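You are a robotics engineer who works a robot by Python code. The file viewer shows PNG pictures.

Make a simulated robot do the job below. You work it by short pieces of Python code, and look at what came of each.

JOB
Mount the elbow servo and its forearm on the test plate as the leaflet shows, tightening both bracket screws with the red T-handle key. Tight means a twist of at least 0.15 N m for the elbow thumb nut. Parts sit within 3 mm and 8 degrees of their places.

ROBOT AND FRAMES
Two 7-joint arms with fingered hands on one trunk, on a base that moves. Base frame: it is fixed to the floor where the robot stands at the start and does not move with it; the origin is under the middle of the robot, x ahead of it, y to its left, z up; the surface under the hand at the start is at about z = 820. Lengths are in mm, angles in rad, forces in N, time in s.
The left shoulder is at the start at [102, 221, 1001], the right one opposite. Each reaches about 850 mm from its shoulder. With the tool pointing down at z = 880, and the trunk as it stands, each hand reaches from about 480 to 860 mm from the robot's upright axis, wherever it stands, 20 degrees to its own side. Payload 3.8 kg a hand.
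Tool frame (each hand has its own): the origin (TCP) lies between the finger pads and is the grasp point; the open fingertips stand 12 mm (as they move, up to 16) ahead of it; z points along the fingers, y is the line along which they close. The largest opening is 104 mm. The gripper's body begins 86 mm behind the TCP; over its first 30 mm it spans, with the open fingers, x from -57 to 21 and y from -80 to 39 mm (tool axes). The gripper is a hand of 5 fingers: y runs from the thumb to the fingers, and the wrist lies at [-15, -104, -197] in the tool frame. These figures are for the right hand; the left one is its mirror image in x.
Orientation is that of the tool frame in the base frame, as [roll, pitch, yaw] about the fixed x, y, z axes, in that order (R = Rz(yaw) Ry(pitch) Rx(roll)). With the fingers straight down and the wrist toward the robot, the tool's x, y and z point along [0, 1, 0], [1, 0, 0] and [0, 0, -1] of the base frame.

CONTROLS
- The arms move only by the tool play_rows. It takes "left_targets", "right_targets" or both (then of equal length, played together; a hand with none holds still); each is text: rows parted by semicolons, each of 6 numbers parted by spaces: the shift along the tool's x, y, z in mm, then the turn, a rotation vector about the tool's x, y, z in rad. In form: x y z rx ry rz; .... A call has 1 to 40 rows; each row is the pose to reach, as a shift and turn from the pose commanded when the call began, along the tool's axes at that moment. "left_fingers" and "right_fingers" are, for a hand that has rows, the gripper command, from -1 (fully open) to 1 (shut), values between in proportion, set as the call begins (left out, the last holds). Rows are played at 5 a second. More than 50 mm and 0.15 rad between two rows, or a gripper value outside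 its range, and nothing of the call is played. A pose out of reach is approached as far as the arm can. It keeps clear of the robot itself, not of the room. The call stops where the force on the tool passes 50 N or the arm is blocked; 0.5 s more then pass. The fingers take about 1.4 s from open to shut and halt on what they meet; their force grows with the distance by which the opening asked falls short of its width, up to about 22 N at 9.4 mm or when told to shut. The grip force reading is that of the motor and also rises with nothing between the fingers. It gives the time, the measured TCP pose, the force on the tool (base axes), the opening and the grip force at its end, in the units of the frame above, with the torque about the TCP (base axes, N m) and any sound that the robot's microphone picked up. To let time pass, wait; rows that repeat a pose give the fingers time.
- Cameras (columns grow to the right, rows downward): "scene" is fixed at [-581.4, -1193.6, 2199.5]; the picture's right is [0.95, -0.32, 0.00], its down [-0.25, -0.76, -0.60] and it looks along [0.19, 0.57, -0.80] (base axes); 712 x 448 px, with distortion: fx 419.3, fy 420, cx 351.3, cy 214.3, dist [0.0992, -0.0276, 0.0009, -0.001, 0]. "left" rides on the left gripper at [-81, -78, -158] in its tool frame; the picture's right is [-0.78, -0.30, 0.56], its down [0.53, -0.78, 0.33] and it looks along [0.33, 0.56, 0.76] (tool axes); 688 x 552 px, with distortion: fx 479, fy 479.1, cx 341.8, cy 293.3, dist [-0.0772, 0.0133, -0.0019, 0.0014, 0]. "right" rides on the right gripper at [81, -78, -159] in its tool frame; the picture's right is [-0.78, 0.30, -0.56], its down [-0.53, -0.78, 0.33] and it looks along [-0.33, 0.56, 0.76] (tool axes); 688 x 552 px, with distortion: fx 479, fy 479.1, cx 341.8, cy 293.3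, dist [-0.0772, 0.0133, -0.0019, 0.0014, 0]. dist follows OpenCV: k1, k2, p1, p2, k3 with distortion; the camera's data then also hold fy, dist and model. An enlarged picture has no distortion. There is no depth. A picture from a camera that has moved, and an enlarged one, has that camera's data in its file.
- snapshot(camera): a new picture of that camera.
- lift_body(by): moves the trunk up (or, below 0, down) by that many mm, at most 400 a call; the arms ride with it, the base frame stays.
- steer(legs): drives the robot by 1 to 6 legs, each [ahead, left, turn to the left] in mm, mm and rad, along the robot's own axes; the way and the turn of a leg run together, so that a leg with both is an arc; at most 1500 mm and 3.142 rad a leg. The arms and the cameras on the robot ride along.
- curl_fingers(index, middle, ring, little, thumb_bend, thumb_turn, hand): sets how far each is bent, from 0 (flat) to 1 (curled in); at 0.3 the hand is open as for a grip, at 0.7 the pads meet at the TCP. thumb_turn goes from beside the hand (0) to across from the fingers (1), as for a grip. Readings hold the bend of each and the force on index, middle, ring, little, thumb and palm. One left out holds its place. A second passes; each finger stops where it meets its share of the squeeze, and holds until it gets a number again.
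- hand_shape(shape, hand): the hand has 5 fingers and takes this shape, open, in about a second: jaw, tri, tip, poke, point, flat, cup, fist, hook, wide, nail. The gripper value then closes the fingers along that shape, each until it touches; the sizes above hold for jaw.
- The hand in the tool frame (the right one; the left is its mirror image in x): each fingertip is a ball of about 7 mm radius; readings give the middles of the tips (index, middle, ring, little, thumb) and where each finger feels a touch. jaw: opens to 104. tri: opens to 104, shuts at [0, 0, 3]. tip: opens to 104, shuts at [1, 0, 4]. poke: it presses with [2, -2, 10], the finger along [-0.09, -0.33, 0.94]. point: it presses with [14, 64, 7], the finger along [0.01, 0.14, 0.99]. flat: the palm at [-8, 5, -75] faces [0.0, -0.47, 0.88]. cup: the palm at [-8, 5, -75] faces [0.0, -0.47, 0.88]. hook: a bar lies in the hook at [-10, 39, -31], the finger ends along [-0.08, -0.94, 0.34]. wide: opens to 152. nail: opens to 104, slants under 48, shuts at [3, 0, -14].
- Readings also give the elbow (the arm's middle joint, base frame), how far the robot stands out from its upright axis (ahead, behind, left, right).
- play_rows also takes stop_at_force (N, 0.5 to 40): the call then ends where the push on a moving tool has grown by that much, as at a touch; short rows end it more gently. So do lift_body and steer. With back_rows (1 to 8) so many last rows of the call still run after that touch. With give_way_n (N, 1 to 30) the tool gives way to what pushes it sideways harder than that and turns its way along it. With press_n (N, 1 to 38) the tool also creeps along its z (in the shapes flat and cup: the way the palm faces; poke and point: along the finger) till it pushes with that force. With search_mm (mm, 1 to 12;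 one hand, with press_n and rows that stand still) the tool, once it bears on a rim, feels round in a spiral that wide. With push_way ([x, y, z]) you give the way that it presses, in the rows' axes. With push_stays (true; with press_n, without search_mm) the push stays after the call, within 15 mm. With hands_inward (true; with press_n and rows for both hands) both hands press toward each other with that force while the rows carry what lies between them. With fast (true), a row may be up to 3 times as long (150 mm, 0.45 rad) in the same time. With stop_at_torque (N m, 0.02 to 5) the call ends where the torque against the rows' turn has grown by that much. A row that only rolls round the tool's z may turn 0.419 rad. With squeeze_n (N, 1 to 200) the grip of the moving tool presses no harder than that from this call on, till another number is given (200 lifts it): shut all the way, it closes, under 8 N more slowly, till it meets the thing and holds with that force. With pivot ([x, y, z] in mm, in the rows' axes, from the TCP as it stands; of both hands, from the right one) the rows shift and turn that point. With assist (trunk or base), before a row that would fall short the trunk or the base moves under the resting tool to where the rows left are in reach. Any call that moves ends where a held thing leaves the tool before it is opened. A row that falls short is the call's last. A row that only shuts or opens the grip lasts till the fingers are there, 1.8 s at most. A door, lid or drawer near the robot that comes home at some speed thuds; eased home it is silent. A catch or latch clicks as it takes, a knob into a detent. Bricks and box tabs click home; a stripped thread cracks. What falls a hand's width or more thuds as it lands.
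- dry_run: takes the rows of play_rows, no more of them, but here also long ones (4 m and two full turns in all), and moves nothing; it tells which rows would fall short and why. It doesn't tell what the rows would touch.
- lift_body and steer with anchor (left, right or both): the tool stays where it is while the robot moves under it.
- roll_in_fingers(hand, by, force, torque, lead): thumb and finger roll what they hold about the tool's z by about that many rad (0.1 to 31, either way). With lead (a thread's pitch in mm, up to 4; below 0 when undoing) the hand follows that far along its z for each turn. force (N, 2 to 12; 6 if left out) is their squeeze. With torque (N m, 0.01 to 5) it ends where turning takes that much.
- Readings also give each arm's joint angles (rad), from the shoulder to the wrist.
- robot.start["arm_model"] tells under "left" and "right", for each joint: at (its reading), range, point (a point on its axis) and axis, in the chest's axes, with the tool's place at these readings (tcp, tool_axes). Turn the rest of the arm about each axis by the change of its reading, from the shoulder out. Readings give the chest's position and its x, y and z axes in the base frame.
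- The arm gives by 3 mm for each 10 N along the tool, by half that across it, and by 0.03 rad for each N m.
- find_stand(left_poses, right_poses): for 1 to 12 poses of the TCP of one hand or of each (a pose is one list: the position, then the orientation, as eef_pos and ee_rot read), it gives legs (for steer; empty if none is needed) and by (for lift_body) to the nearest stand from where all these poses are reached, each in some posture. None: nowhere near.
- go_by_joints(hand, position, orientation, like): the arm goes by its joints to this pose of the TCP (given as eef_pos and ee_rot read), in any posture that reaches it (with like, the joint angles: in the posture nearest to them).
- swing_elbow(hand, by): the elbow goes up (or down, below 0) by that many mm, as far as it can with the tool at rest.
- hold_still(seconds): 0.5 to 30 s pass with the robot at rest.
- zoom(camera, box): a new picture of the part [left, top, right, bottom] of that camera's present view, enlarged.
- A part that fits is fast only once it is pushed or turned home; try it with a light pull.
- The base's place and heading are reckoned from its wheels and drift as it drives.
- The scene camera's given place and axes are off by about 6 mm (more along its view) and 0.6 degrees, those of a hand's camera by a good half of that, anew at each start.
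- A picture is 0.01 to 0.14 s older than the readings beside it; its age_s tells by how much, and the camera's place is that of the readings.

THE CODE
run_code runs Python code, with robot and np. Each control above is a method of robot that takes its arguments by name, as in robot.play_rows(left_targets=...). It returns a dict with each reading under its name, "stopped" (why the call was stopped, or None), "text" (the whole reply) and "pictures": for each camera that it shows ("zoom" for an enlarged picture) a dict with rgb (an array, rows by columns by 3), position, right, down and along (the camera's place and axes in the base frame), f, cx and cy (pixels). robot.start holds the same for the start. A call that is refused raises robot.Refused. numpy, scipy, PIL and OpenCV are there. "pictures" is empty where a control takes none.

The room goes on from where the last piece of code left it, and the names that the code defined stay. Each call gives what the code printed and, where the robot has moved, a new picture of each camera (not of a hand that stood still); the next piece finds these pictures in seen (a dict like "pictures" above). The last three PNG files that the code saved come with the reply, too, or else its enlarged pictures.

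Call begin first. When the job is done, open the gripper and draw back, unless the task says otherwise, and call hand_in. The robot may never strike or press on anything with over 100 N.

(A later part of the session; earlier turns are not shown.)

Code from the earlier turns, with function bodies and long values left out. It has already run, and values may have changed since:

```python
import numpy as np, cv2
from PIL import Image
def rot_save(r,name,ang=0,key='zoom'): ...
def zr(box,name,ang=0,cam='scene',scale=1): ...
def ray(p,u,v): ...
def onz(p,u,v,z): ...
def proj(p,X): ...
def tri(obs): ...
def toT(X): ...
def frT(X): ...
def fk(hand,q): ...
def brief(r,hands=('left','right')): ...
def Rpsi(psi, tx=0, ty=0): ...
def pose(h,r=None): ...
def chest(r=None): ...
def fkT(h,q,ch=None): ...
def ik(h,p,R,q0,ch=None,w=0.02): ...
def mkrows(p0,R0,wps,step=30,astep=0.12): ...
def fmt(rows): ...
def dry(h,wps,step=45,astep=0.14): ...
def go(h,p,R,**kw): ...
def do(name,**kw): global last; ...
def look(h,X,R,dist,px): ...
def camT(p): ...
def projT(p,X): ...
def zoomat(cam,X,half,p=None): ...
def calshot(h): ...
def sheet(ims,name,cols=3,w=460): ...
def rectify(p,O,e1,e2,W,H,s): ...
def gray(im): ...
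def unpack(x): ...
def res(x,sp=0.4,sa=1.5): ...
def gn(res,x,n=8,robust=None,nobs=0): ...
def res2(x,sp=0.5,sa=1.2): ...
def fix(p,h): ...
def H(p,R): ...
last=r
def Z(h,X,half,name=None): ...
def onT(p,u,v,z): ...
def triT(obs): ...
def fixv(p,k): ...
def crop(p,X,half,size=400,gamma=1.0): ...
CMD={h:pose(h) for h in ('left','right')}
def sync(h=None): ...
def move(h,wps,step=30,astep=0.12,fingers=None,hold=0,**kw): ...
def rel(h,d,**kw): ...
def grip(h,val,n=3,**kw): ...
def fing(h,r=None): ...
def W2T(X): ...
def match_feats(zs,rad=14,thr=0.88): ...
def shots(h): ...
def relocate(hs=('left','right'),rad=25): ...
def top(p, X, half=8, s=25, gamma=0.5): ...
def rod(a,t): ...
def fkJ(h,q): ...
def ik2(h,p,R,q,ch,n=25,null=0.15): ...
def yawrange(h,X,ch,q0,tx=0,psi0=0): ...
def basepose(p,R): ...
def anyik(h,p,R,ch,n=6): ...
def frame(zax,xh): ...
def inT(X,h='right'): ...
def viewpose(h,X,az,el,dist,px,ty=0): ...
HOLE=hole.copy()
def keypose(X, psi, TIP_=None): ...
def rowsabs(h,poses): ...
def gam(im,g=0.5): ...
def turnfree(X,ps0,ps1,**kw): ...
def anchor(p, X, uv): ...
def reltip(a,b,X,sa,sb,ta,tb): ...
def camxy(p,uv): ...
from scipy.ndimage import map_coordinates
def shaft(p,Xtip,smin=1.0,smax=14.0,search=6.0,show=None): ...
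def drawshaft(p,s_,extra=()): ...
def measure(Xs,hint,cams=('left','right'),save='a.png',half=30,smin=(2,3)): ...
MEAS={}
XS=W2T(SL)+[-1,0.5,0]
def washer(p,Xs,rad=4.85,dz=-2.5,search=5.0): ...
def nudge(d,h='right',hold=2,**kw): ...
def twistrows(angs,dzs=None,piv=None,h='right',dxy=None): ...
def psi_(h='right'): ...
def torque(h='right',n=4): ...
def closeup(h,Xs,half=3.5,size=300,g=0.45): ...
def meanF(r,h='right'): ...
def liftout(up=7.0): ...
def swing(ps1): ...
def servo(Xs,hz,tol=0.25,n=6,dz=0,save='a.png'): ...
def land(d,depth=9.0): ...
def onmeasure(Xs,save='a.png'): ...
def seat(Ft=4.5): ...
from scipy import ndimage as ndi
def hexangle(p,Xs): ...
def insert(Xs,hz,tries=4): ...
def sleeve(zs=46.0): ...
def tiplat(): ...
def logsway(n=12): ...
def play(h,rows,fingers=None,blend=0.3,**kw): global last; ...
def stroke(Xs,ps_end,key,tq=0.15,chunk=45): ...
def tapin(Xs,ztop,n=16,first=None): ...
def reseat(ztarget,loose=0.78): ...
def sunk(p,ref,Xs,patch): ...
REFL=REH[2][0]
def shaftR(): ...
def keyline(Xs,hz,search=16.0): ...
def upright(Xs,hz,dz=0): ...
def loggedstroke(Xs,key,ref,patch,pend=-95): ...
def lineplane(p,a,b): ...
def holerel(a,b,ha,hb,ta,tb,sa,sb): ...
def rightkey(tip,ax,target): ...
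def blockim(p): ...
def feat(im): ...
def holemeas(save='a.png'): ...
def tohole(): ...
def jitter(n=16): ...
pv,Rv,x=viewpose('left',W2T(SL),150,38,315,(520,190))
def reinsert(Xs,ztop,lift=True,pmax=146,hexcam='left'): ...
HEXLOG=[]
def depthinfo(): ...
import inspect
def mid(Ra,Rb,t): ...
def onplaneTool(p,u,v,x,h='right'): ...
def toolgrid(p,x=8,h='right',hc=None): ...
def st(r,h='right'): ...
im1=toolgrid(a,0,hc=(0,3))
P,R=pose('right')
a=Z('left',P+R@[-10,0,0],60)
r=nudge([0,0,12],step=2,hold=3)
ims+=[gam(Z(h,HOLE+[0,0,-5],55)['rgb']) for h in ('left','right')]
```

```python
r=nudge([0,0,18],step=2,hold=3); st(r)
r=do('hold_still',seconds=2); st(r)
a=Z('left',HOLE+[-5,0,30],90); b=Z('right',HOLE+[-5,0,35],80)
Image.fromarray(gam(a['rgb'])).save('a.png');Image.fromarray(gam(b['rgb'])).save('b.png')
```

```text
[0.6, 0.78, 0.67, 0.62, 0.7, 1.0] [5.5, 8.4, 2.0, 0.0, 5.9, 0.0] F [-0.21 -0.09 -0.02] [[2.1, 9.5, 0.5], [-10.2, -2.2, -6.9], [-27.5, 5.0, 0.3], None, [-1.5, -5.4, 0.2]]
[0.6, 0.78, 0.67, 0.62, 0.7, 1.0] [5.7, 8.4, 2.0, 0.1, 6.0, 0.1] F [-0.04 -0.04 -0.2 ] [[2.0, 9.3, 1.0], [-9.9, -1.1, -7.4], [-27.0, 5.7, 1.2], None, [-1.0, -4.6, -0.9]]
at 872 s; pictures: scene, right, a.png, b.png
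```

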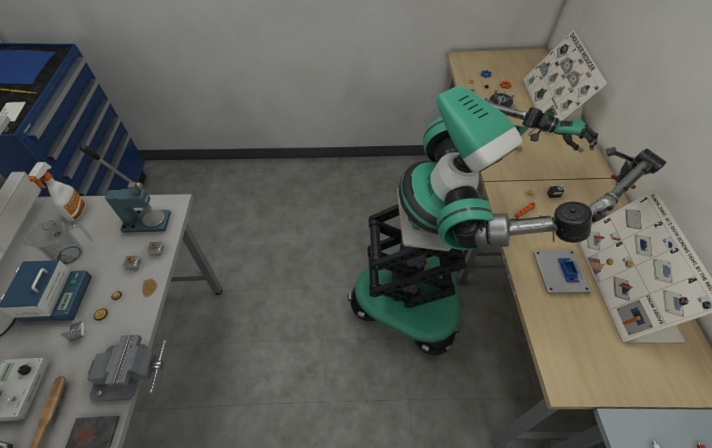

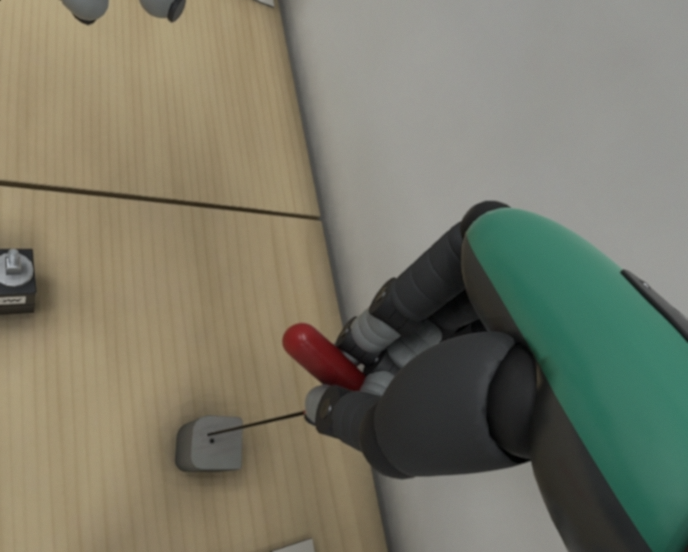

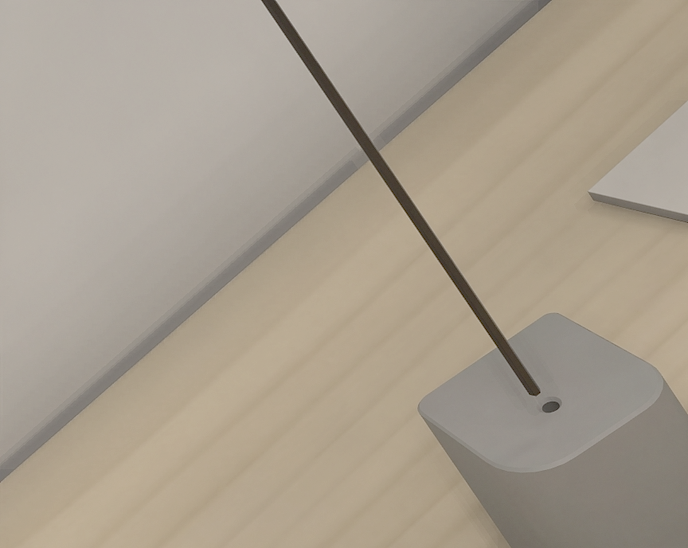

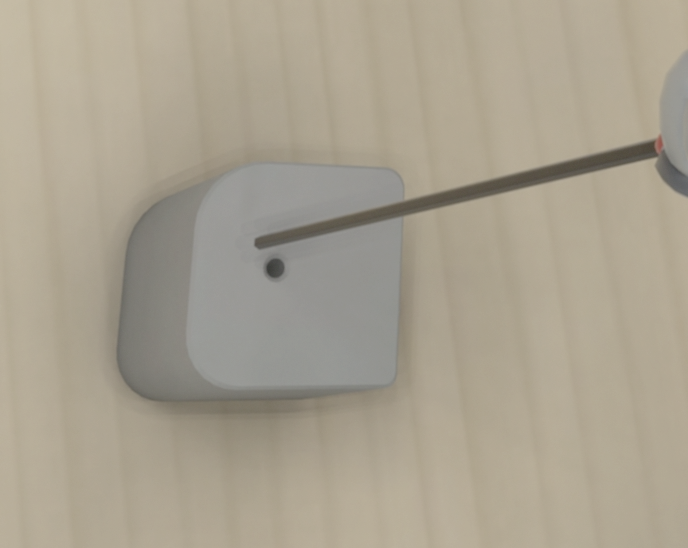

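```python
HOLE0=HOLE.copy()
hn,e=triT([(a,549,406),(b,275,268)]); print('hole',hn,e,hn-HOLE0)
tp,e=triT([(a,533,391),(b,258,243)]); print('tip',tp,e)
n1,_=lineplane(a,(533,391),(269,2)); n2,_=lineplane(b,(258,243),(655,149)); ax=np.cross(n1,n2); ax/=np.linalg.norm(ax)*np.sign(ax[2])
TIP=inT(tp); HC=inT(tp+161*ax); print(ax,TIP,HC)
HOLE=np.r_[hn[:2],860.8]
def shaftR():
    p=fix(robot.zoom(camera='right',box=[160,350,340,494])['pictures']['zoom'],'right'); im=cv2.GaussianBlur(p['rgb'].astype(np.float32),(0,0),1)
    g=np.log(im.max(2)+8); best=None; ss=np.arange(0,220,3.)
    for a in np.radians(np.arange(0,32,0.15)):
        d=np.array([-np.cos(a),np.sin(a)]);n_=np.array([d[1],-d[0]])
        y0=np.arange(190,300,1.0); S0=np.c_[np.full_like(y0,490),y0]
        P=S0[:,None,:]+ss[None,:,None]*d; f=lambda w:map_coordinates(g,[(P+w*n_)[...,1],(P+w*n_)[...,0]],order=1,mode='nearest')
        sc_=np.mean(np.minimum(f(10),f(-10))-np.maximum(f(4.5),f(-4.5)),1); j=sc_.argmax()
        if best is None or sc_[j]>best[0]: best=(sc_[j],S0[j],d)
    return p,best
p,(sc_,s0,dd)=shaftR(); print(sc_,s0,dd); im=gam(p['rgb']).copy(); cv2.line(im,tuple(np.int32(s0)),tuple(np.int32(s0+300*dd)),(255,255,0),1); Image.fromarray(im).save('a.png')
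```

```text
hole [ 779.59 -270.09  858.7 ] [0.09, 0.09] [-3.07  3.26 -2.1 ]
tip [ 773.97 -266.25  868.07] [0.01, 0.01]
[ 0.06 -0.03  1.  ] [ -3.9   -0.29 159.72] [-13.73   1.64  -0.97]
0.8747307 [490. 246.] [-0.97  0.24]
at 872 s; pictures: a.png
```

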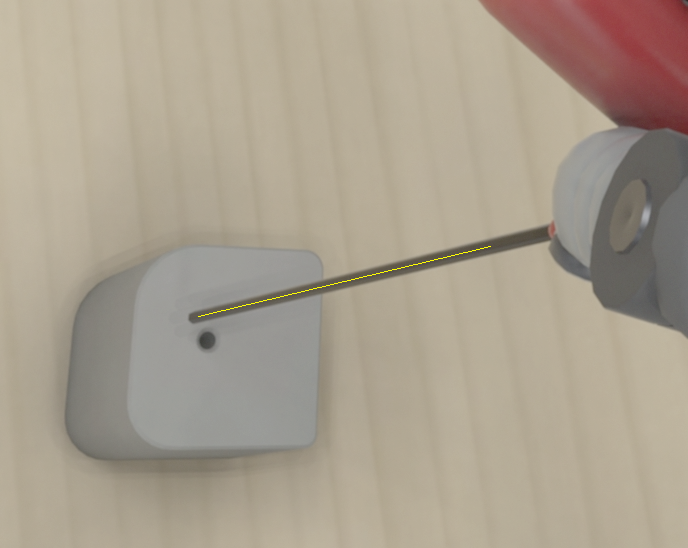

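```python
P,R=pose('right'); a=Z('left',P+R@[15,3,0],45); b=Z('right',P+R@[15,3,0],40)
def redend(p):
    im=cv2.GaussianBlur(p['rgb'].astype(np.float32),(0,0),1); return ndi.binary_opening((im[...,0]>1.5*im[...,1]+5),iterations=2)
sheet([gam(a['rgb']),gam(b['rgb'])],'a.png',2,688)
r=move('right',[keypose([760,-280,895],62),keypose([700,-310,900],64),keypose([600,-470,895],90)],step=25,hold=2); st(r); print(pose('right')[0],psi_())
R0=CMD['left'][1]
r=move('left',[(np.array([640,-200,990.]),mid(R0,Rv,0.4)),(np.array([570,-320,935.]),mid(R0,Rv,0.8)),(pv,Rv)],hold=2); print(pose('left')[0],pv)
```

```text
[0.6, 0.78, 0.67, 0.62, 0.7, 1.0] [5.6, 8.2, 2.1, 0.0, 5.9, 0.0] F [-0.41 -0.65 -0.05] [[2.3, 9.0, 2.0], [-9.5, -1.9, -6.9], [-26.7, 4.9, 0.4], None, [-1.2, -4.1, 0.2]]
[ 584.14 -471.52 1053.4 ] 89.96109069014723
[ 521.32 -341.1   904.8 ] [ 521.6  -339.36  905.57]
at 878 s; pictures: scene, right, left, a.png
```

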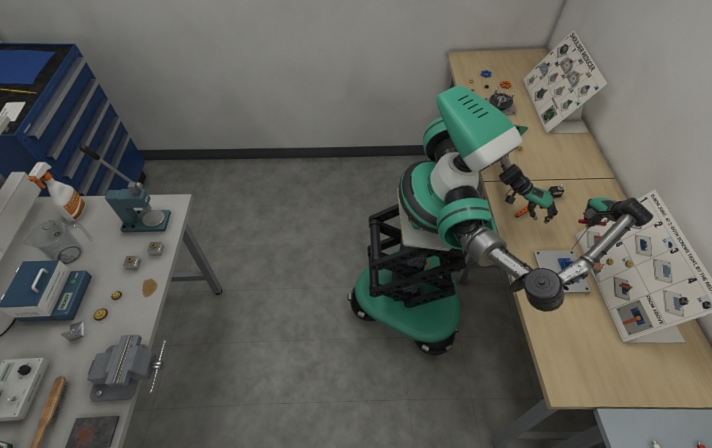

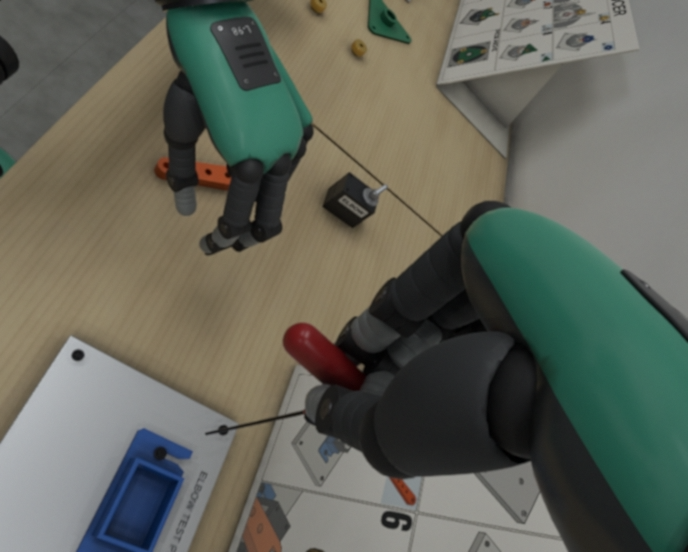

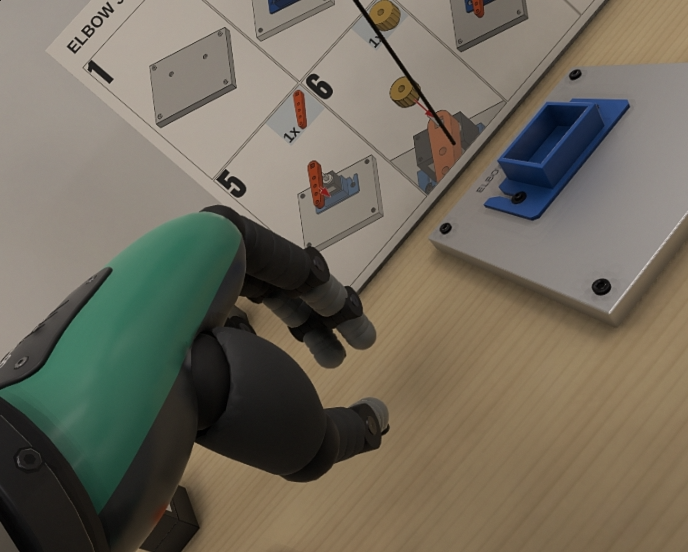

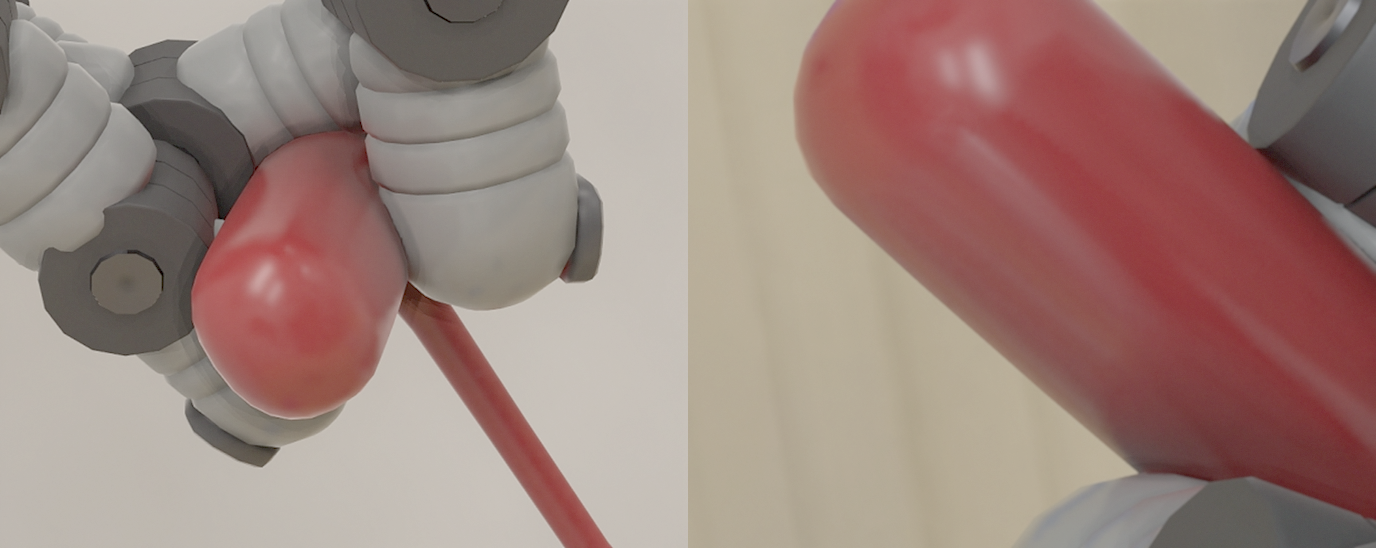

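```python
en,e=triT([(a,288,322),(b,252,105)]); en=R.T@(en-P); print(en,e,'yaw',np.degrees(np.arctan2(*(en-HC)[[1,0]])))
r=go('right',*keypose(XS+[0,0,21],115),step=12,astep=0.1,hold=2)
ztop=keypose(XS,115)[0][2]; print(ztop)
print('sunk',sunk(Z('left',XS+[0,0,5],30),REFL,XS,(60,300,60,300))[:3])
print(keyline(XS,21),keyline.q); sheet([MEAS['left'],MEAS['right']],'a.png',2,600)
```

```text
[22.32  7.31 -0.89] [0.04, 0.04] yaw 8.928652520394632
998.8901721243177
sunk (np.float64(0.5597766960812119), array([ 0.65, -0.3 ]), 0.9986271858215332)
(array([-0.81, -0.39, 21.  ]), array([ 0., -0.,  1.])) (1.05, 0.37, 0.67, 0.6)
at 880 s; pictures: scene, right, a.png
```

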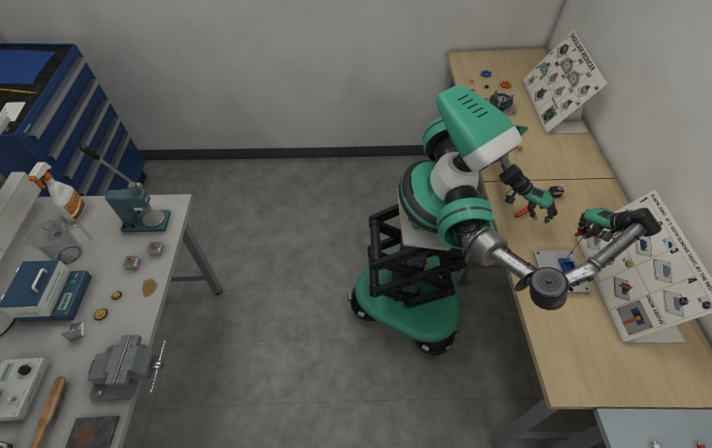

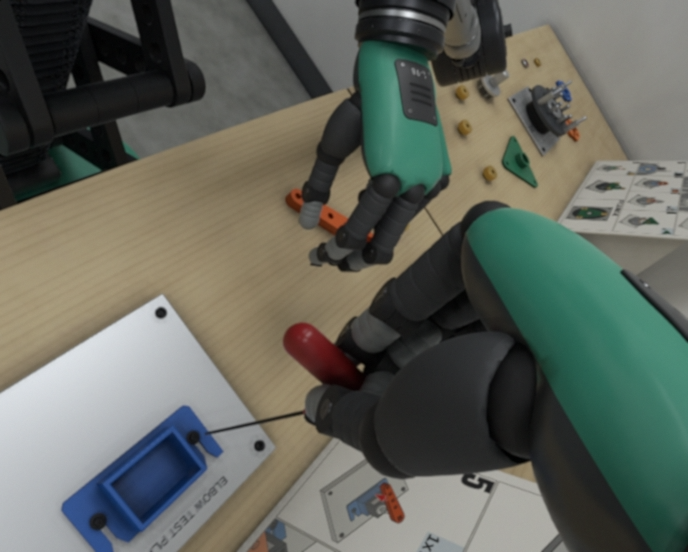

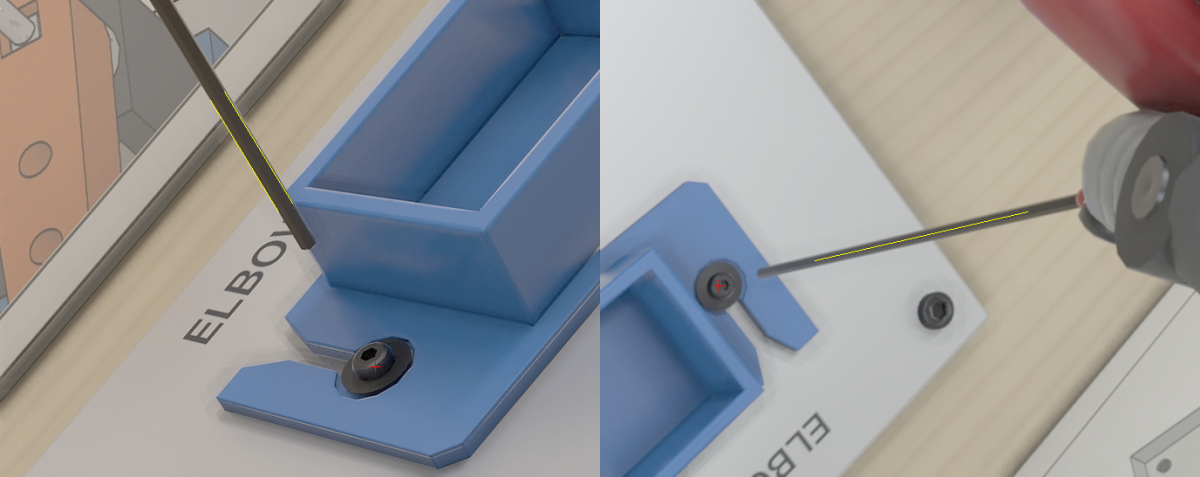

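```python
KH=19.5
ok,ztop=reinsert(XS,998.6,lift=False); print(ok,ztop,psi_(),CMD['right'][0]); st(last)
sheet([gam(Z(h,XS+[0,0,2],14)['rgb']) for h in ('left','right')],'a.png',2,600)
```

```text
keyline [-0.81 -0.41 21.56] [0.005, -0.001, 1.0] (1.05, 0.36, 0.67, 0.6)
 hex (np.float64(52.5393906510982), np.float64(3.97625), np.complex128(-0.07+0.02j)) sleeve [490. 243.] [5.6, 8.3, 2.0, 0.0, 5.7, 0.0]
 keyline [-0.63 -0.28 21.56] [0.001, 0.001, 1.0] (0.81, 0.32, 0.7, 0.61)
  servo [ 0.51 -0.21] [-0.  0.] [(0.65, 0.321, 2.35), (0.84, 0.173, 2.0)]
  servo [-0.21 -0.3 ] [0. 0.] [(0.66, 0.31, 2.4), (0.83, 0.175, 2.0)]
  servo [-0.22 -0.27] [0. 0.] [(0.64, 0.322, 2.35), (0.83, 0.174, 2.05)]
 psi 93.0 touch z 998.3 [-0.95 -0.27]
 tap 0 d [-2.6  -0.84] F -0.2 z 994.4
  re-found [-22.96  10.42   7.  ]
False 997.9999999999999 93.04002870983176 [ 578.24 -485.22 1004.9 ]
[0.62, 0.78, 0.69, 0.62, 0.7, 1.0] [4.4, 3.8, 0.4, 0.0, 6.4, 0.0] F [-0.21  0.35  0.1 ] [[2.0, 7.9, 2.6], [-8.0, -2.8, -8.0], None, None, [-0.2, -4.1, 0.5]]
at 892 s; pictures: scene, right, a.png
```

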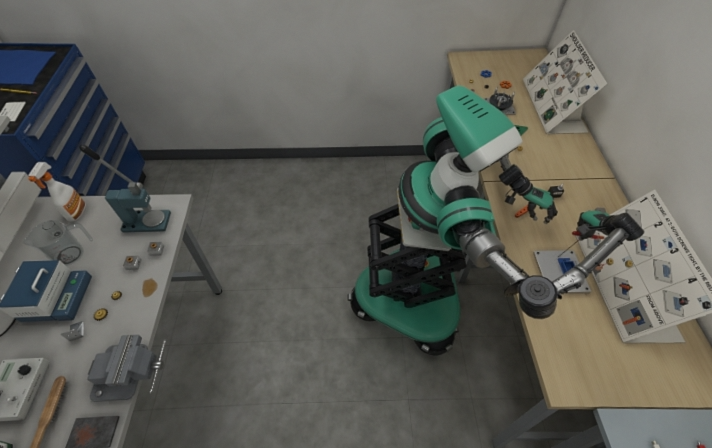

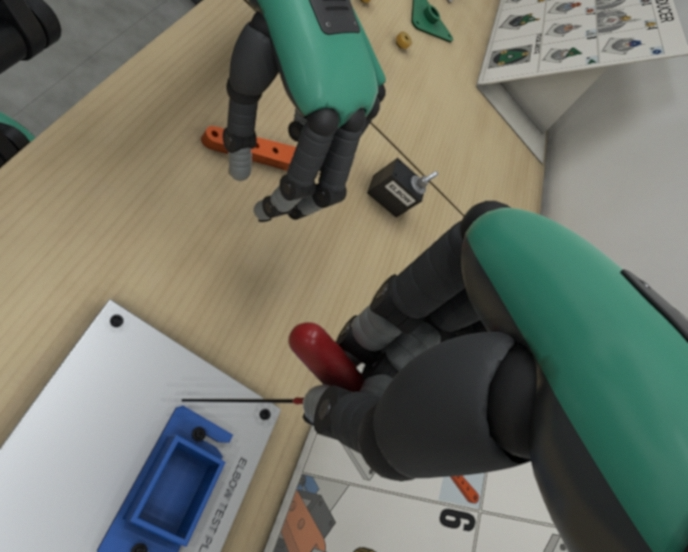

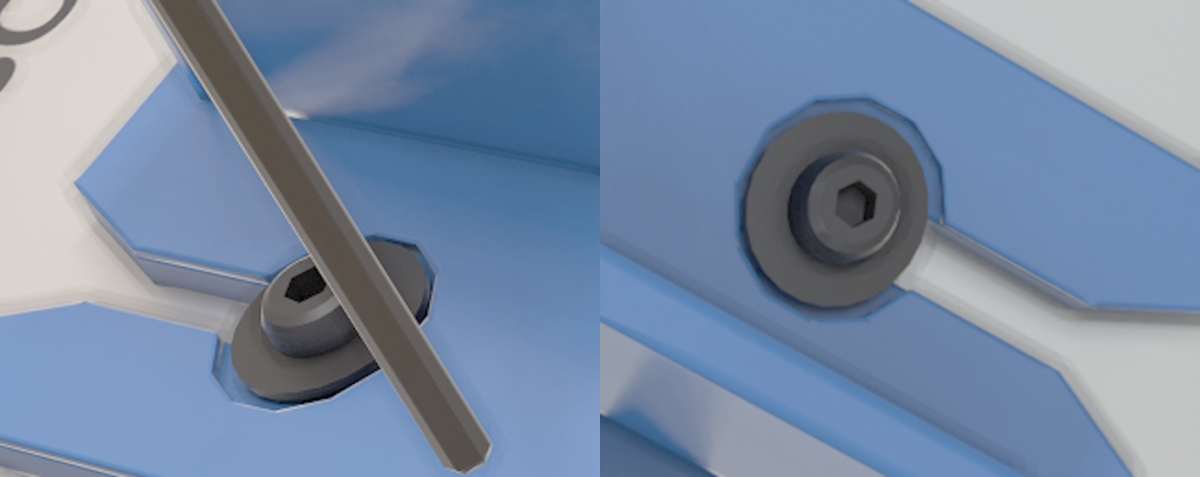

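```python
for i in range(5):
    r=do('hold_still',seconds=1); p,(sc_,s0,dd)=shaftR(); print(round(sc_,2),s0,round(np.degrees(np.arctan2(dd[1],-dd[0])),2),end=' '); st(r)
Image.fromarray(gam(p['rgb'])).save('a.png')
```

```text
0.5 [490. 190.] 0.0 [0.62, 0.78, 0.69, 0.62, 0.7, 1.0] [4.3, 3.8, 0.4, 0.0, 6.5, 0.1] F [ 0.18  0.21 -0.08] [[2.1, 8.8, 1.8], [-8.0, -3.1, -8.1], None, None, [-0.4, -3.9, 0.4]]
0.5 [490. 190.] 0.0 [0.62, 0.78, 0.69, 0.62, 0.7, 1.0] [4.3, 3.8, 0.3, 0.1, 6.5, 0.1] F [ 0.02 -0.08 -0.02] [[1.2, 8.6, 1.9], [-8.7, -2.2, -8.0], None, None, [0.3, -4.6, 0.0]]
0.5 [490. 190.] 0.0 [0.62, 0.78, 0.69, 0.62, 0.7, 1.0] [4.3, 3.8, 0.4, 0.0, 6.6, 0.1] F [-0.25 -0.01 -0.18] [[1.1, 8.6, 1.9], [-8.4, -3.1, -7.8], None, None, [0.0, -4.8, -0.2]]
0.5 [490. 190.] 0.0 [0.62, 0.78, 0.69, 0.62, 0.7, 1.0] [4.3, 3.9, 0.3, 0.0, 6.5, 0.0] F [ 0.1   0.21 -0.12] [[1.5, 7.7, 1.9], [-8.2, -2.6, -8.5], None, None, [0.4, -4.0, -0.4]]
0.49 [490. 190.] 0.0 [0.62, 0.78, 0.69, 0.62, 0.7, 1.0] [4.3, 3.8, 0.3, 0.0, 6.4, 0.1] F [-0.05  0.1  -0.39] [[3.0, 8.3, 1.6], [-7.6, -3.3, -8.3], None, None, [0.1, -4.2, 0.5]]
at 897 s; pictures: scene, a.png
```

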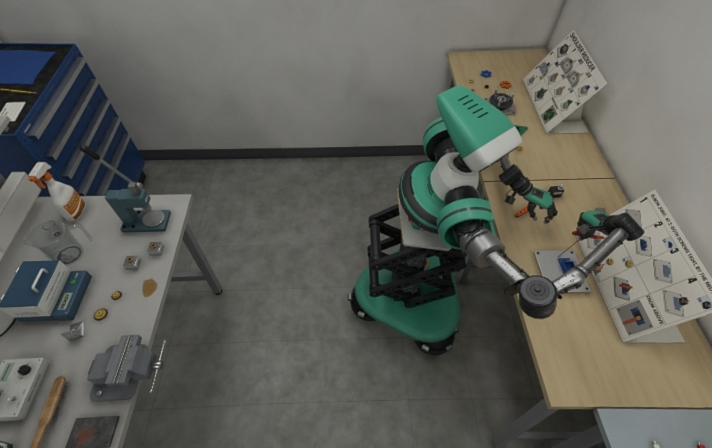

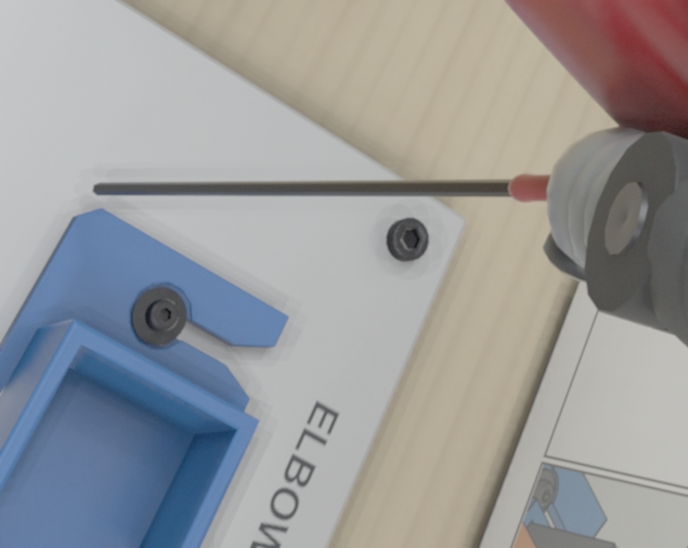

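```python
def shaftR():
    p=fix(robot.zoom(camera='right',box=[160,350,340,494])['pictures']['zoom'],'right'); im=cv2.GaussianBlur(p['rgb'].astype(np.float32),(0,0),1)
    g=np.log(im.max(2)+8); best=None; ss=np.arange(0,220,4.)
    def scan(angs,y0):
        best=None
        for a in np.radians(angs):
            d=np.array([-np.cos(a),np.sin(a)]);n_=np.array([d[1],-d[0]]); S0=np.c_[np.full_like(y0,460),y0]
            P=S0[:,None,:]+ss[None,:,None]*d; f=lambda w:map_coordinates(g,[(P+w*n_)[...,1],(P+w*n_)[...,0]],order=1,mode='nearest')
            sc_=np.mean(np.minimum(f(10),f(-10))-np.maximum(f(4.5),f(-4.5)),1); j=sc_.argmax()
            if best is None or sc_[j]>best[0]: best=(sc_[j],S0[j],d,np.degrees(a))
        return best
    b=scan(np.arange(-20,32,0.6),np.arange(100,320,1.5)); b=scan(b[3]+np.arange(-1,1.01,0.1),b[1][1]+np.arange(-3,3.1,0.25))
    return p,b[:3]
r=nudge([0,0,16],step=4,hold=2)
a=Z('left',XS+[-20,8,55],110); p,(sc_,s0,dd)=shaftR(); print(sc_,s0,dd)
Image.fromarray(gam(a['rgb'])).save('a.png'); Image.fromarray(gam(p['rgb'])).save('b.png')
```

```text
1.0660557 [460.  187.5] [-1.  0.]
at 898 s; pictures: scene, right, a.png, b.png
```

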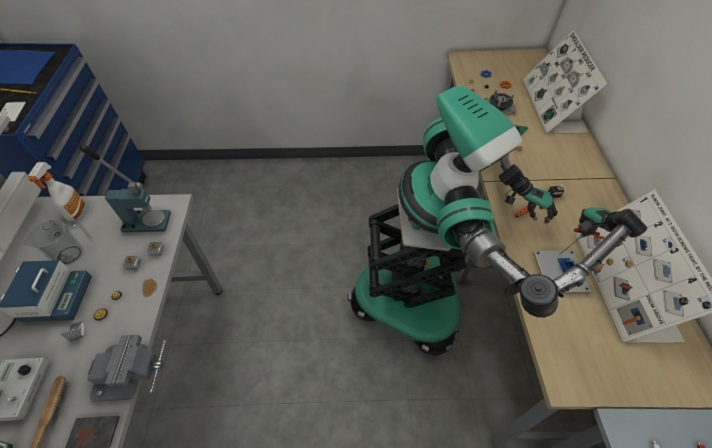

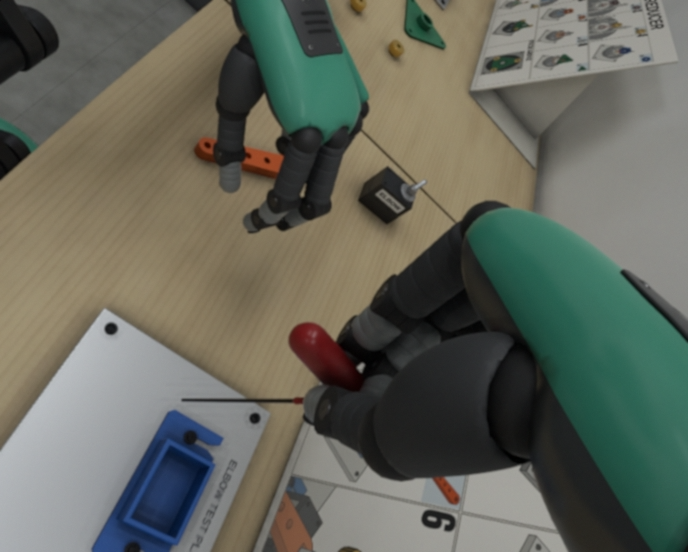

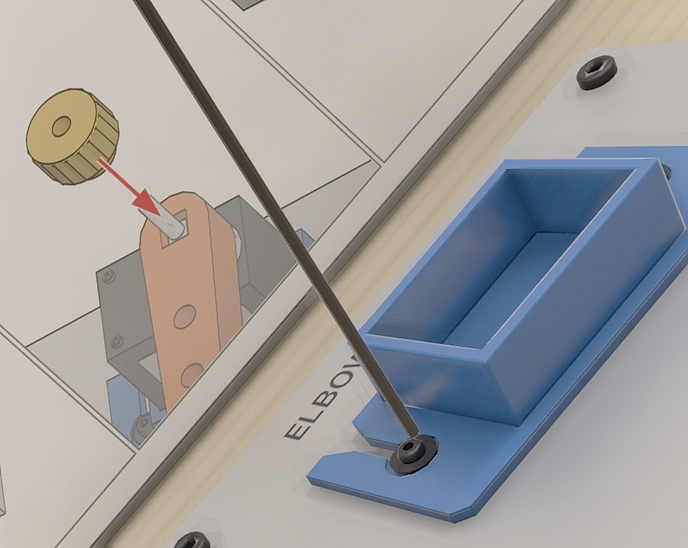

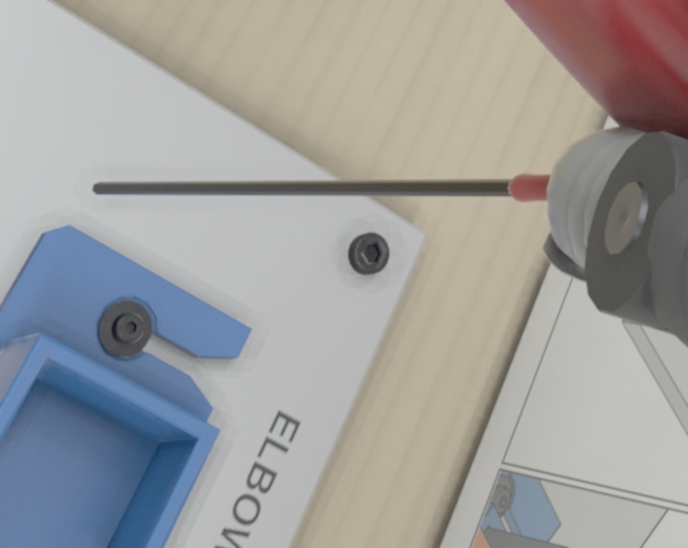

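```python
A=anchor(a,XS,(410,447)); B=anchor(p,XS,(130,327))
tp,e=triT([(A,413,433),(B,96,188)]); print('tip',tp-XS,e)
n1,_=lineplane(A,(413,433),(143,2)); n2,_=lineplane(B,(96,188),(505,188)); ax=np.cross(n1,n2); ax/=np.linalg.norm(ax)*np.sign(ax[2])
TIP=inT(tp); HC=inT(tp+161*ax); print(ax,TIP,HC)
r=go('right',*keypose(XS+[0,0,22],110),step=8,astep=0.05,hold=2); st(r)
ztop=keypose(XS,110)[0][2]; print(ztop,psi_())
print(keyline(XS,22),keyline.q); sheet([MEAS['left'],MEAS['right']],'a.png',2,600)
```

```text
tip [-23.84  11.37  22.91] [0.31, 0.31]
[ 0.15 -0.07  0.99] [ 20.11  10.63 156.6 ] [-14.59  -0.35  -0.23]
short by 2.1 mm 0.3 deg
[0.62, 0.78, 0.69, 0.62, 0.7, 1.0] [4.3, 3.7, 0.2, 0.1, 6.4, 0.1] F [-0.42 -0.08 -0.1 ] [[2.4, 7.5, 1.7], [-7.7, -3.1, -7.9], None, None, [0.4, -4.4, 0.3]]
997.3217802863091 109.52627326052917
(array([-0.57,  0.27, 22.  ]), array([ 0., -0.,  1.])) (0.82, 0.31, 0.69, 0.62)
at 900 s; pictures: scene, right, a.png
```

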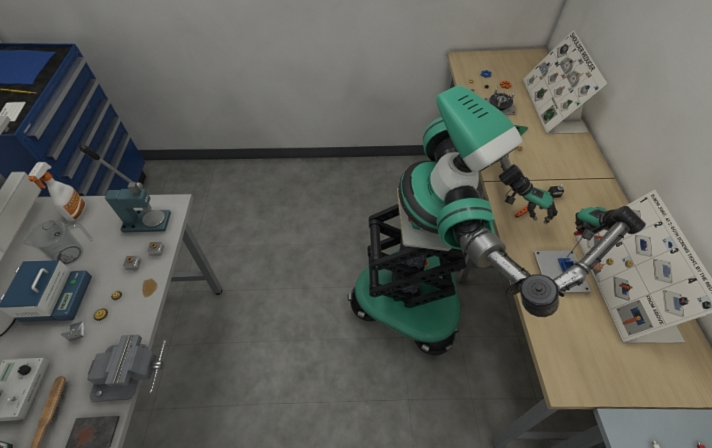

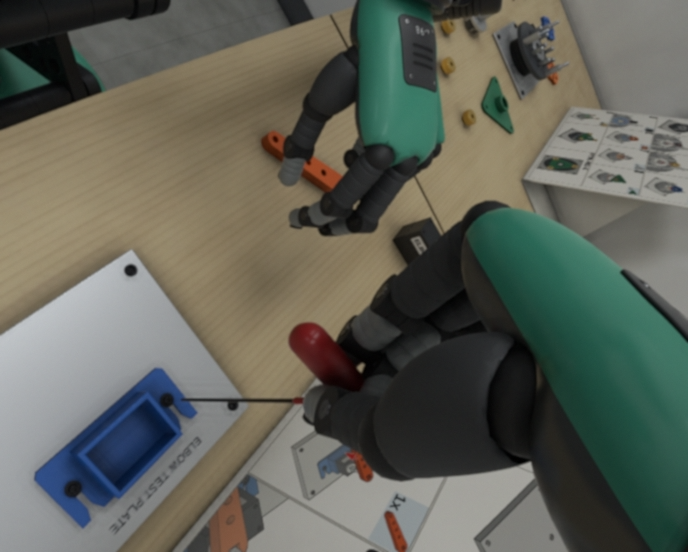

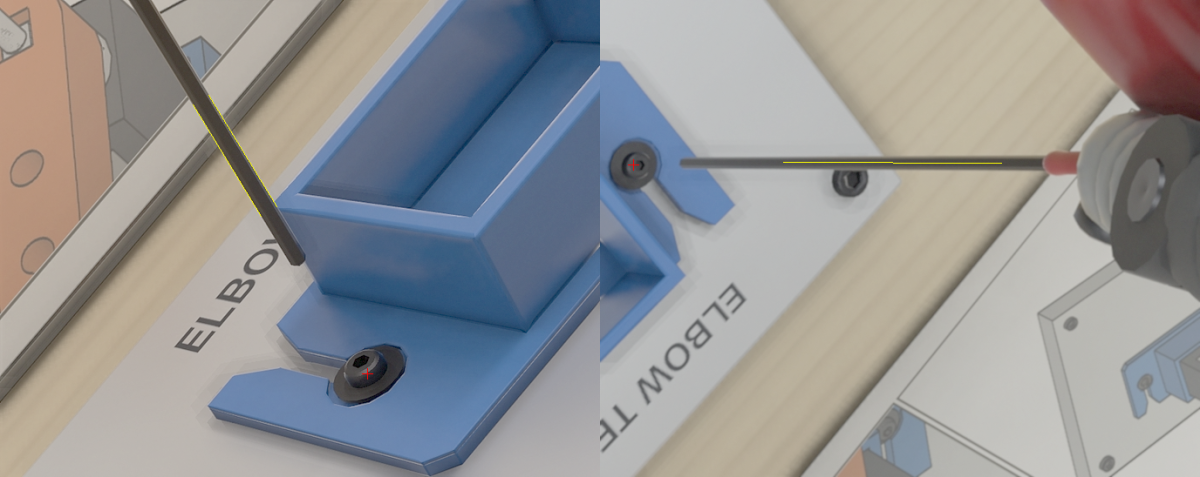

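```python
src=inspect.getsource(shaftR).replace('[160,350,340,494]','[140,340,320,484]').replace('y0,460','y0,520').replace('np.arange(100,320,1.5)','np.arange(120,360,1.5)'); exec(src)
def approach(Xs,ztop,pmax=146,hexcam='left'):
    hz=CMD['right'][0][2]-ztop
    if upright(Xs,hz) is None: return False
    ha=hexangle(Z(hexcam,Xs+[0,0,1],24),Xs); print(' hex',ha,last['right_finger forces'])
    if ha is None or not 3.3<ha[1]<4.7: return False
    HEXLOG.append(ha[0]); ps=pmax-((pmax-(ha[0]-KH))%60)
    if abs(ps-psi_())>1: swing(ps)
    if upright(Xs,hz,dz=4-hz) is None: return False
    d=servo(Xs,4.0,tol=0.2,n=4,save=None)
    if d is None: return False
    r=nudge([0,0,-7],step=0.7,hold=0,stop_at_force=1.2)
    d,ax,info=onmeasure(Xs); print(' psi %.1f touch z %.1f'%(psi_(),CMD['right'][0][2]),bool(r['stopped']),d[:2],info); st(r); return True
print(approach(XS,997.0,pmax=155))
sheet([gam(Z(h,XS+[0,0,2],14)['rgb']) for h in ('left','right')],'a.png',2,600)
```

```text
keyline [-0.49  0.28 21.81] [-0.0, 0.0, 1.0] (0.81, 0.31, 0.68, 0.62)
 hex (np.float64(52.748281352748954), np.float64(3.99125), np.complex128(-0.12-0.01j)) [4.3, 3.8, 0.3, 0.1, 6.4, 0.0]
 keyline [-0.37 -2.11 21.81] [0.008, 0.004, 1.0] (1.09, 0.33, 0.43, 0.59)
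  servo [ 0.13 -0.69] [-0.  0.] [(0.64, 0.311, 2.35), (0.51, 0.259, 2.35)]
  servo [-0.47  0.19] [ 0. -0.] [(0.64, 0.312, 2.35), (0.51, 0.282, 2.35)]
  servo [-0.07  0.07] [ 0. -0.] [(0.65, 0.313, 2.35), (0.51, 0.269, 2.35)]
 psi 153.3 touch z 996.5 True [ 0.06 -0.32] [(0.63, 0.303, 2.35), (0.51, 0.25, 2.4)]
[0.63, 0.78, 0.69, 0.62, 0.7, 1.0] [6.7, 3.1, 0.9, 0.0, 6.2, 0.1] F [ 0.1   0.35 -0.5 ] [[2.6, 10.8, -1.4], [-7.3, 0.2, -8.1], [-25.9, 3.1, 1.1], None, [1.2, -3.2, 1.9]]
True
at 909 s; pictures: scene, right, a.png
```

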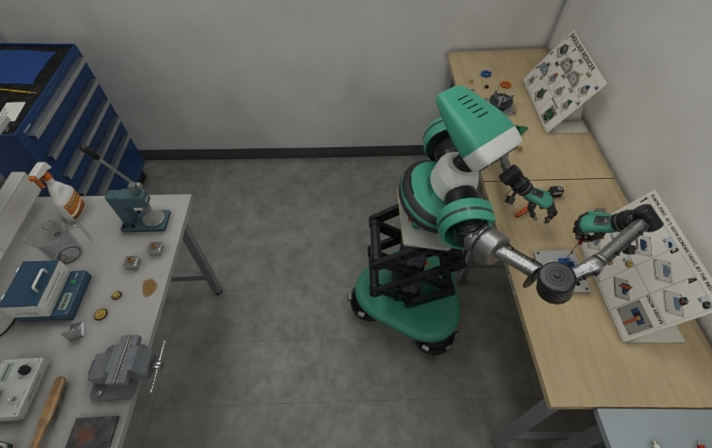

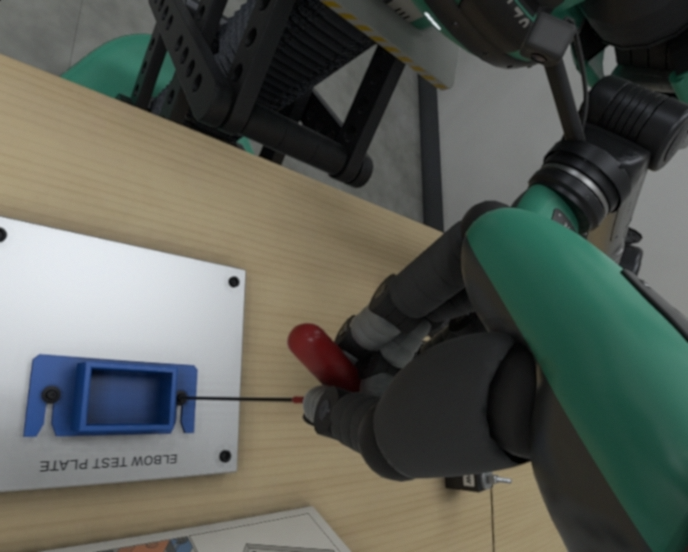

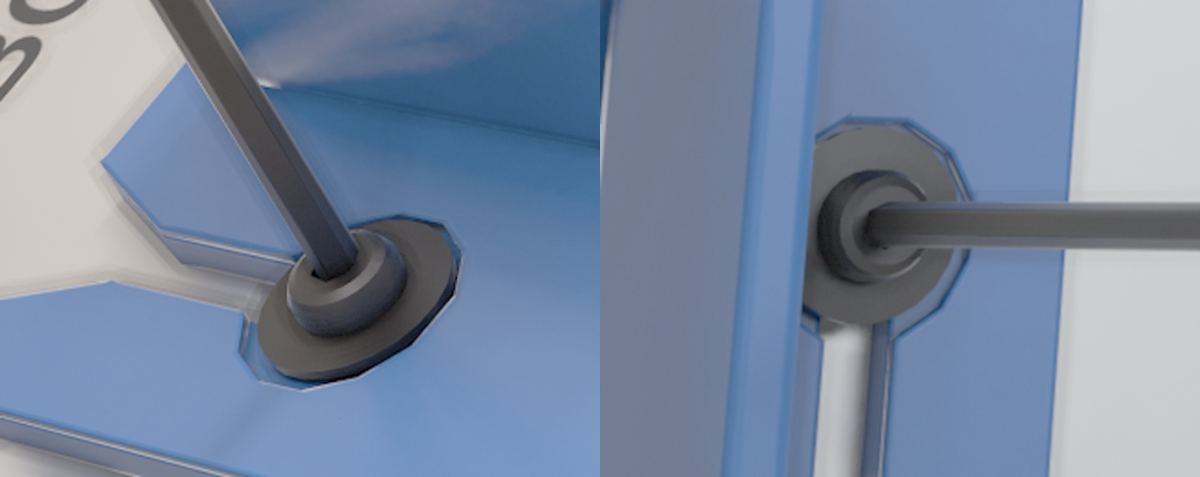

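```python
def sleeveimg(Xs): return Z('left',Xs+[0,0,112],22)
S0=sleeveimg(XS); Image.fromarray(gam(S0['rgb'])).save('b.png')
def sleevez(Xs):
    p=Z('left',Xs+[0,0,112],25); im=cv2.GaussianBlur(p['rgb'].astype(np.float32),(0,0),1.2)
    red=ndi.binary_opening((im[...,0]>1.7*im[...,1]+5)&(im[...,1]<1.35*im[...,2]+3),iterations=2); ys,xs=np.where(red)
    if len(xs)<50: return None
    t0=projT(p,Xs+[0,0,118])[0]; t1=projT(p,Xs+[0,0,119])[0]; d=t1-t0; t=((np.c_[xs,ys]-t0)@d)/(d@d)
    return round(float(np.sort(t)[:40].mean()),2)
print(sleevez(XS))
for i in range(4):
    r=nudge([0,0,-1.0],step=0.5,hold=3); d,ax,info=onmeasure(XS); print(round(CMD['right'][0][2],1),'sl',sleevez(XS),d[:2],end=' '); st(r)
    if np.hypot(*d[:2])>0.7: break
```

```text
-3.42
995.5 sl -3.51 [-0.06 -0.48] [0.62, 0.78, 0.68, 0.62, 0.7, 1.0] [4.5, 3.6, 0.5, 0.0, 5.7, 0.1] F [ 0.34 -0.24  2.8 ] [[2.2, 9.2, 1.0], [-8.4, -1.3, -8.7], [-25.7, 3.9, 2.7], None, [0.4, -3.5, 1.0]]
994.5 sl -3.48 [-0.12 -0.28] [0.63, 0.78, 0.69, 0.62, 0.7, 1.0] [5.8, 9.5, 0.0, 0.1, 6.3, 0.0] F [0.52 0.24 3.76] [[1.6, 9.3, 1.1], [-7.3, 0.5, -8.5], None, None, [1.2, -3.7, 1.8]]
993.5 sl -3.71 [-0.18 -0.35] [0.62, 0.78, 0.68, 0.62, 0.7, 1.0] [4.9, 6.8, 1.7, 0.1, 6.2, 0.1] F [-0.16  0.27  5.02] [[1.1, 8.9, 0.5], [-8.8, 0.5, -9.1], [-26.6, 2.4, 2.1], None, [-0.2, -2.7, 1.7]]
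992.5 sl -3.7 [-0.2  -0.34] [0.63, 0.78, 0.68, 0.62, 0.7, 1.0] [4.6, 4.7, 1.7, 0.0, 5.4, 0.0] F [-0.34  0.04  5.26] [[1.4, 9.2, -0.1], [-8.2, -0.9, -9.5], [-26.2, 2.8, 1.5], None, [-0.5, -3.5, 0.4]]
at 913 s; pictures: scene, b.png, a.png
```

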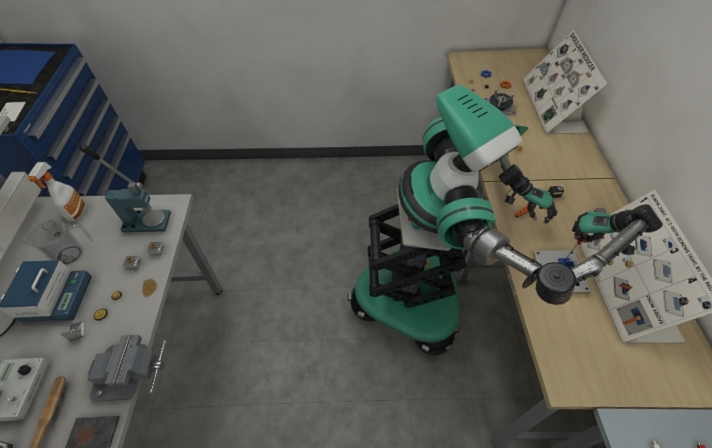

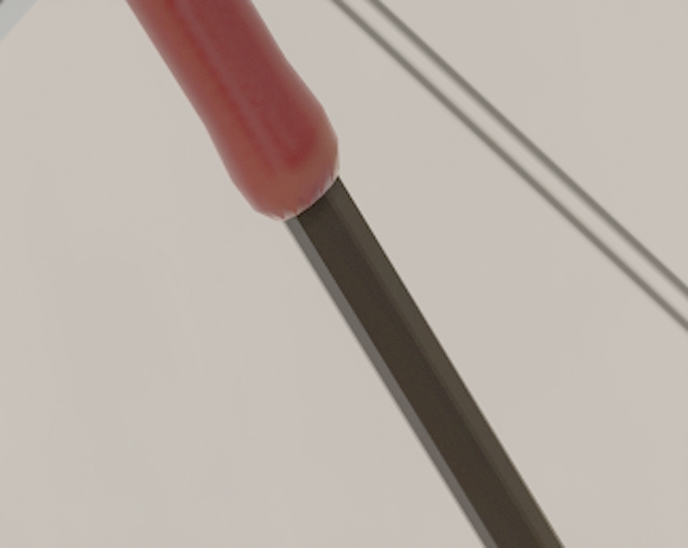

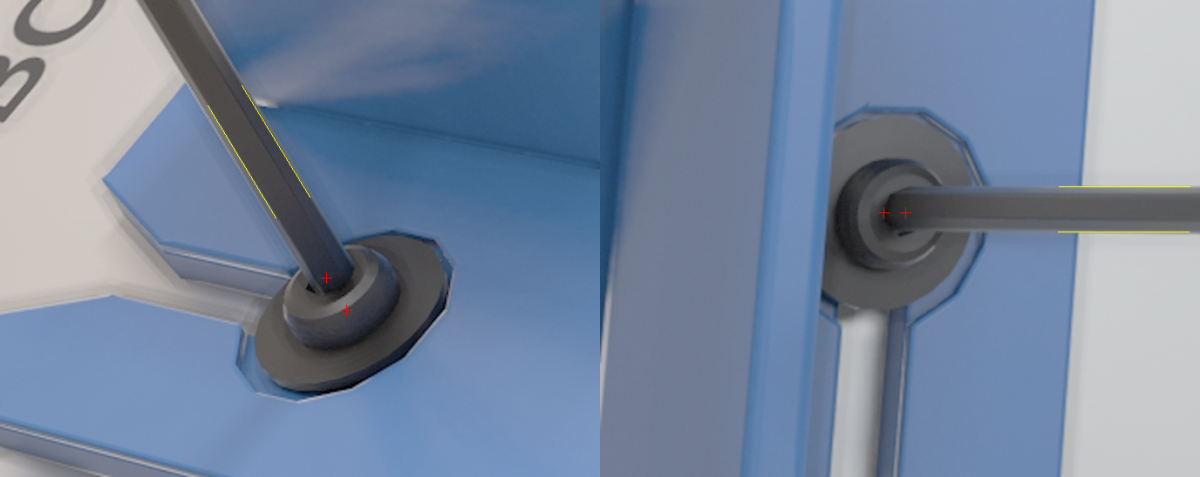

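```python
for angs in ([-4,-8,-8,-8],[-4,-8,-8,-8],[-4,-8,-8,-8],[-4,-8,-8,-8]):
    r=play('right',twistrows(angs),blend=0); d,ax,info=onmeasure(XS); print('psi %.0f'%psi_(),'sl',sleevez(XS),d[:2],np.round(ax[:2],3).tolist(),end=' '); st(r)
    if np.hypot(*d[:2])>0.8: break
sheet([gam(Z(h,XS+[0,0,2],14)['rgb']) for h in ('left','right')],'a.png',2,600)
```

```text
psi 145 sl -3.73 [-0.12  0.05] [-0.006, -0.003] [0.63, 0.78, 0.68, 0.62, 0.7, 1.0] [4.4, 5.7, 1.7, 0.2, 5.4, 0.0] F [-0.03  0.4   5.89] [[1.1, 9.2, -0.9], [-8.8, -1.2, -9.0], [-25.5, 3.6, 2.3], None, [0.4, -2.7, 0.0]]
psi 137 sl -3.94 [0.02 0.23] [-0.008, 0.004] [0.63, 0.78, 0.68, 0.62, 0.7, 1.0] [4.4, 6.3, 1.6, 0.1, 5.6, 0.0] F [0.56 0.22 5.76] [[0.6, 8.7, -2.1], [-8.5, -2.4, -9.1], [-25.3, 3.5, 1.6], None, [-0.4, -3.2, -0.2]]
psi 129 sl -3.96 [0.06 0.2 ] [-0.006, 0.003] [0.63, 0.78, 0.68, 0.62, 0.7, 1.0] [4.2, 6.2, 1.6, 0.0, 5.6, 0.0] F [0.47 0.   5.31] [[1.1, 8.6, -1.1], [-8.5, -0.8, -8.6], [-25.9, 2.4, 1.8], None, [0.1, -3.1, 0.2]]
psi 121 sl -3.94 [0.04 0.04] [-0.006, 0.007] [0.63, 0.78, 0.68, 0.62, 0.7, 1.0] [4.3, 6.8, 1.5, 0.0, 5.6, 0.1] F [-0.4   0.31  5.89] [[1.1, 9.4, -0.9], [-9.0, -0.9, -9.4], [-25.8, 2.8, 2.2], None, [0.3, -4.1, -0.4]]
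at 917 s; pictures: scene, right, a.png
```

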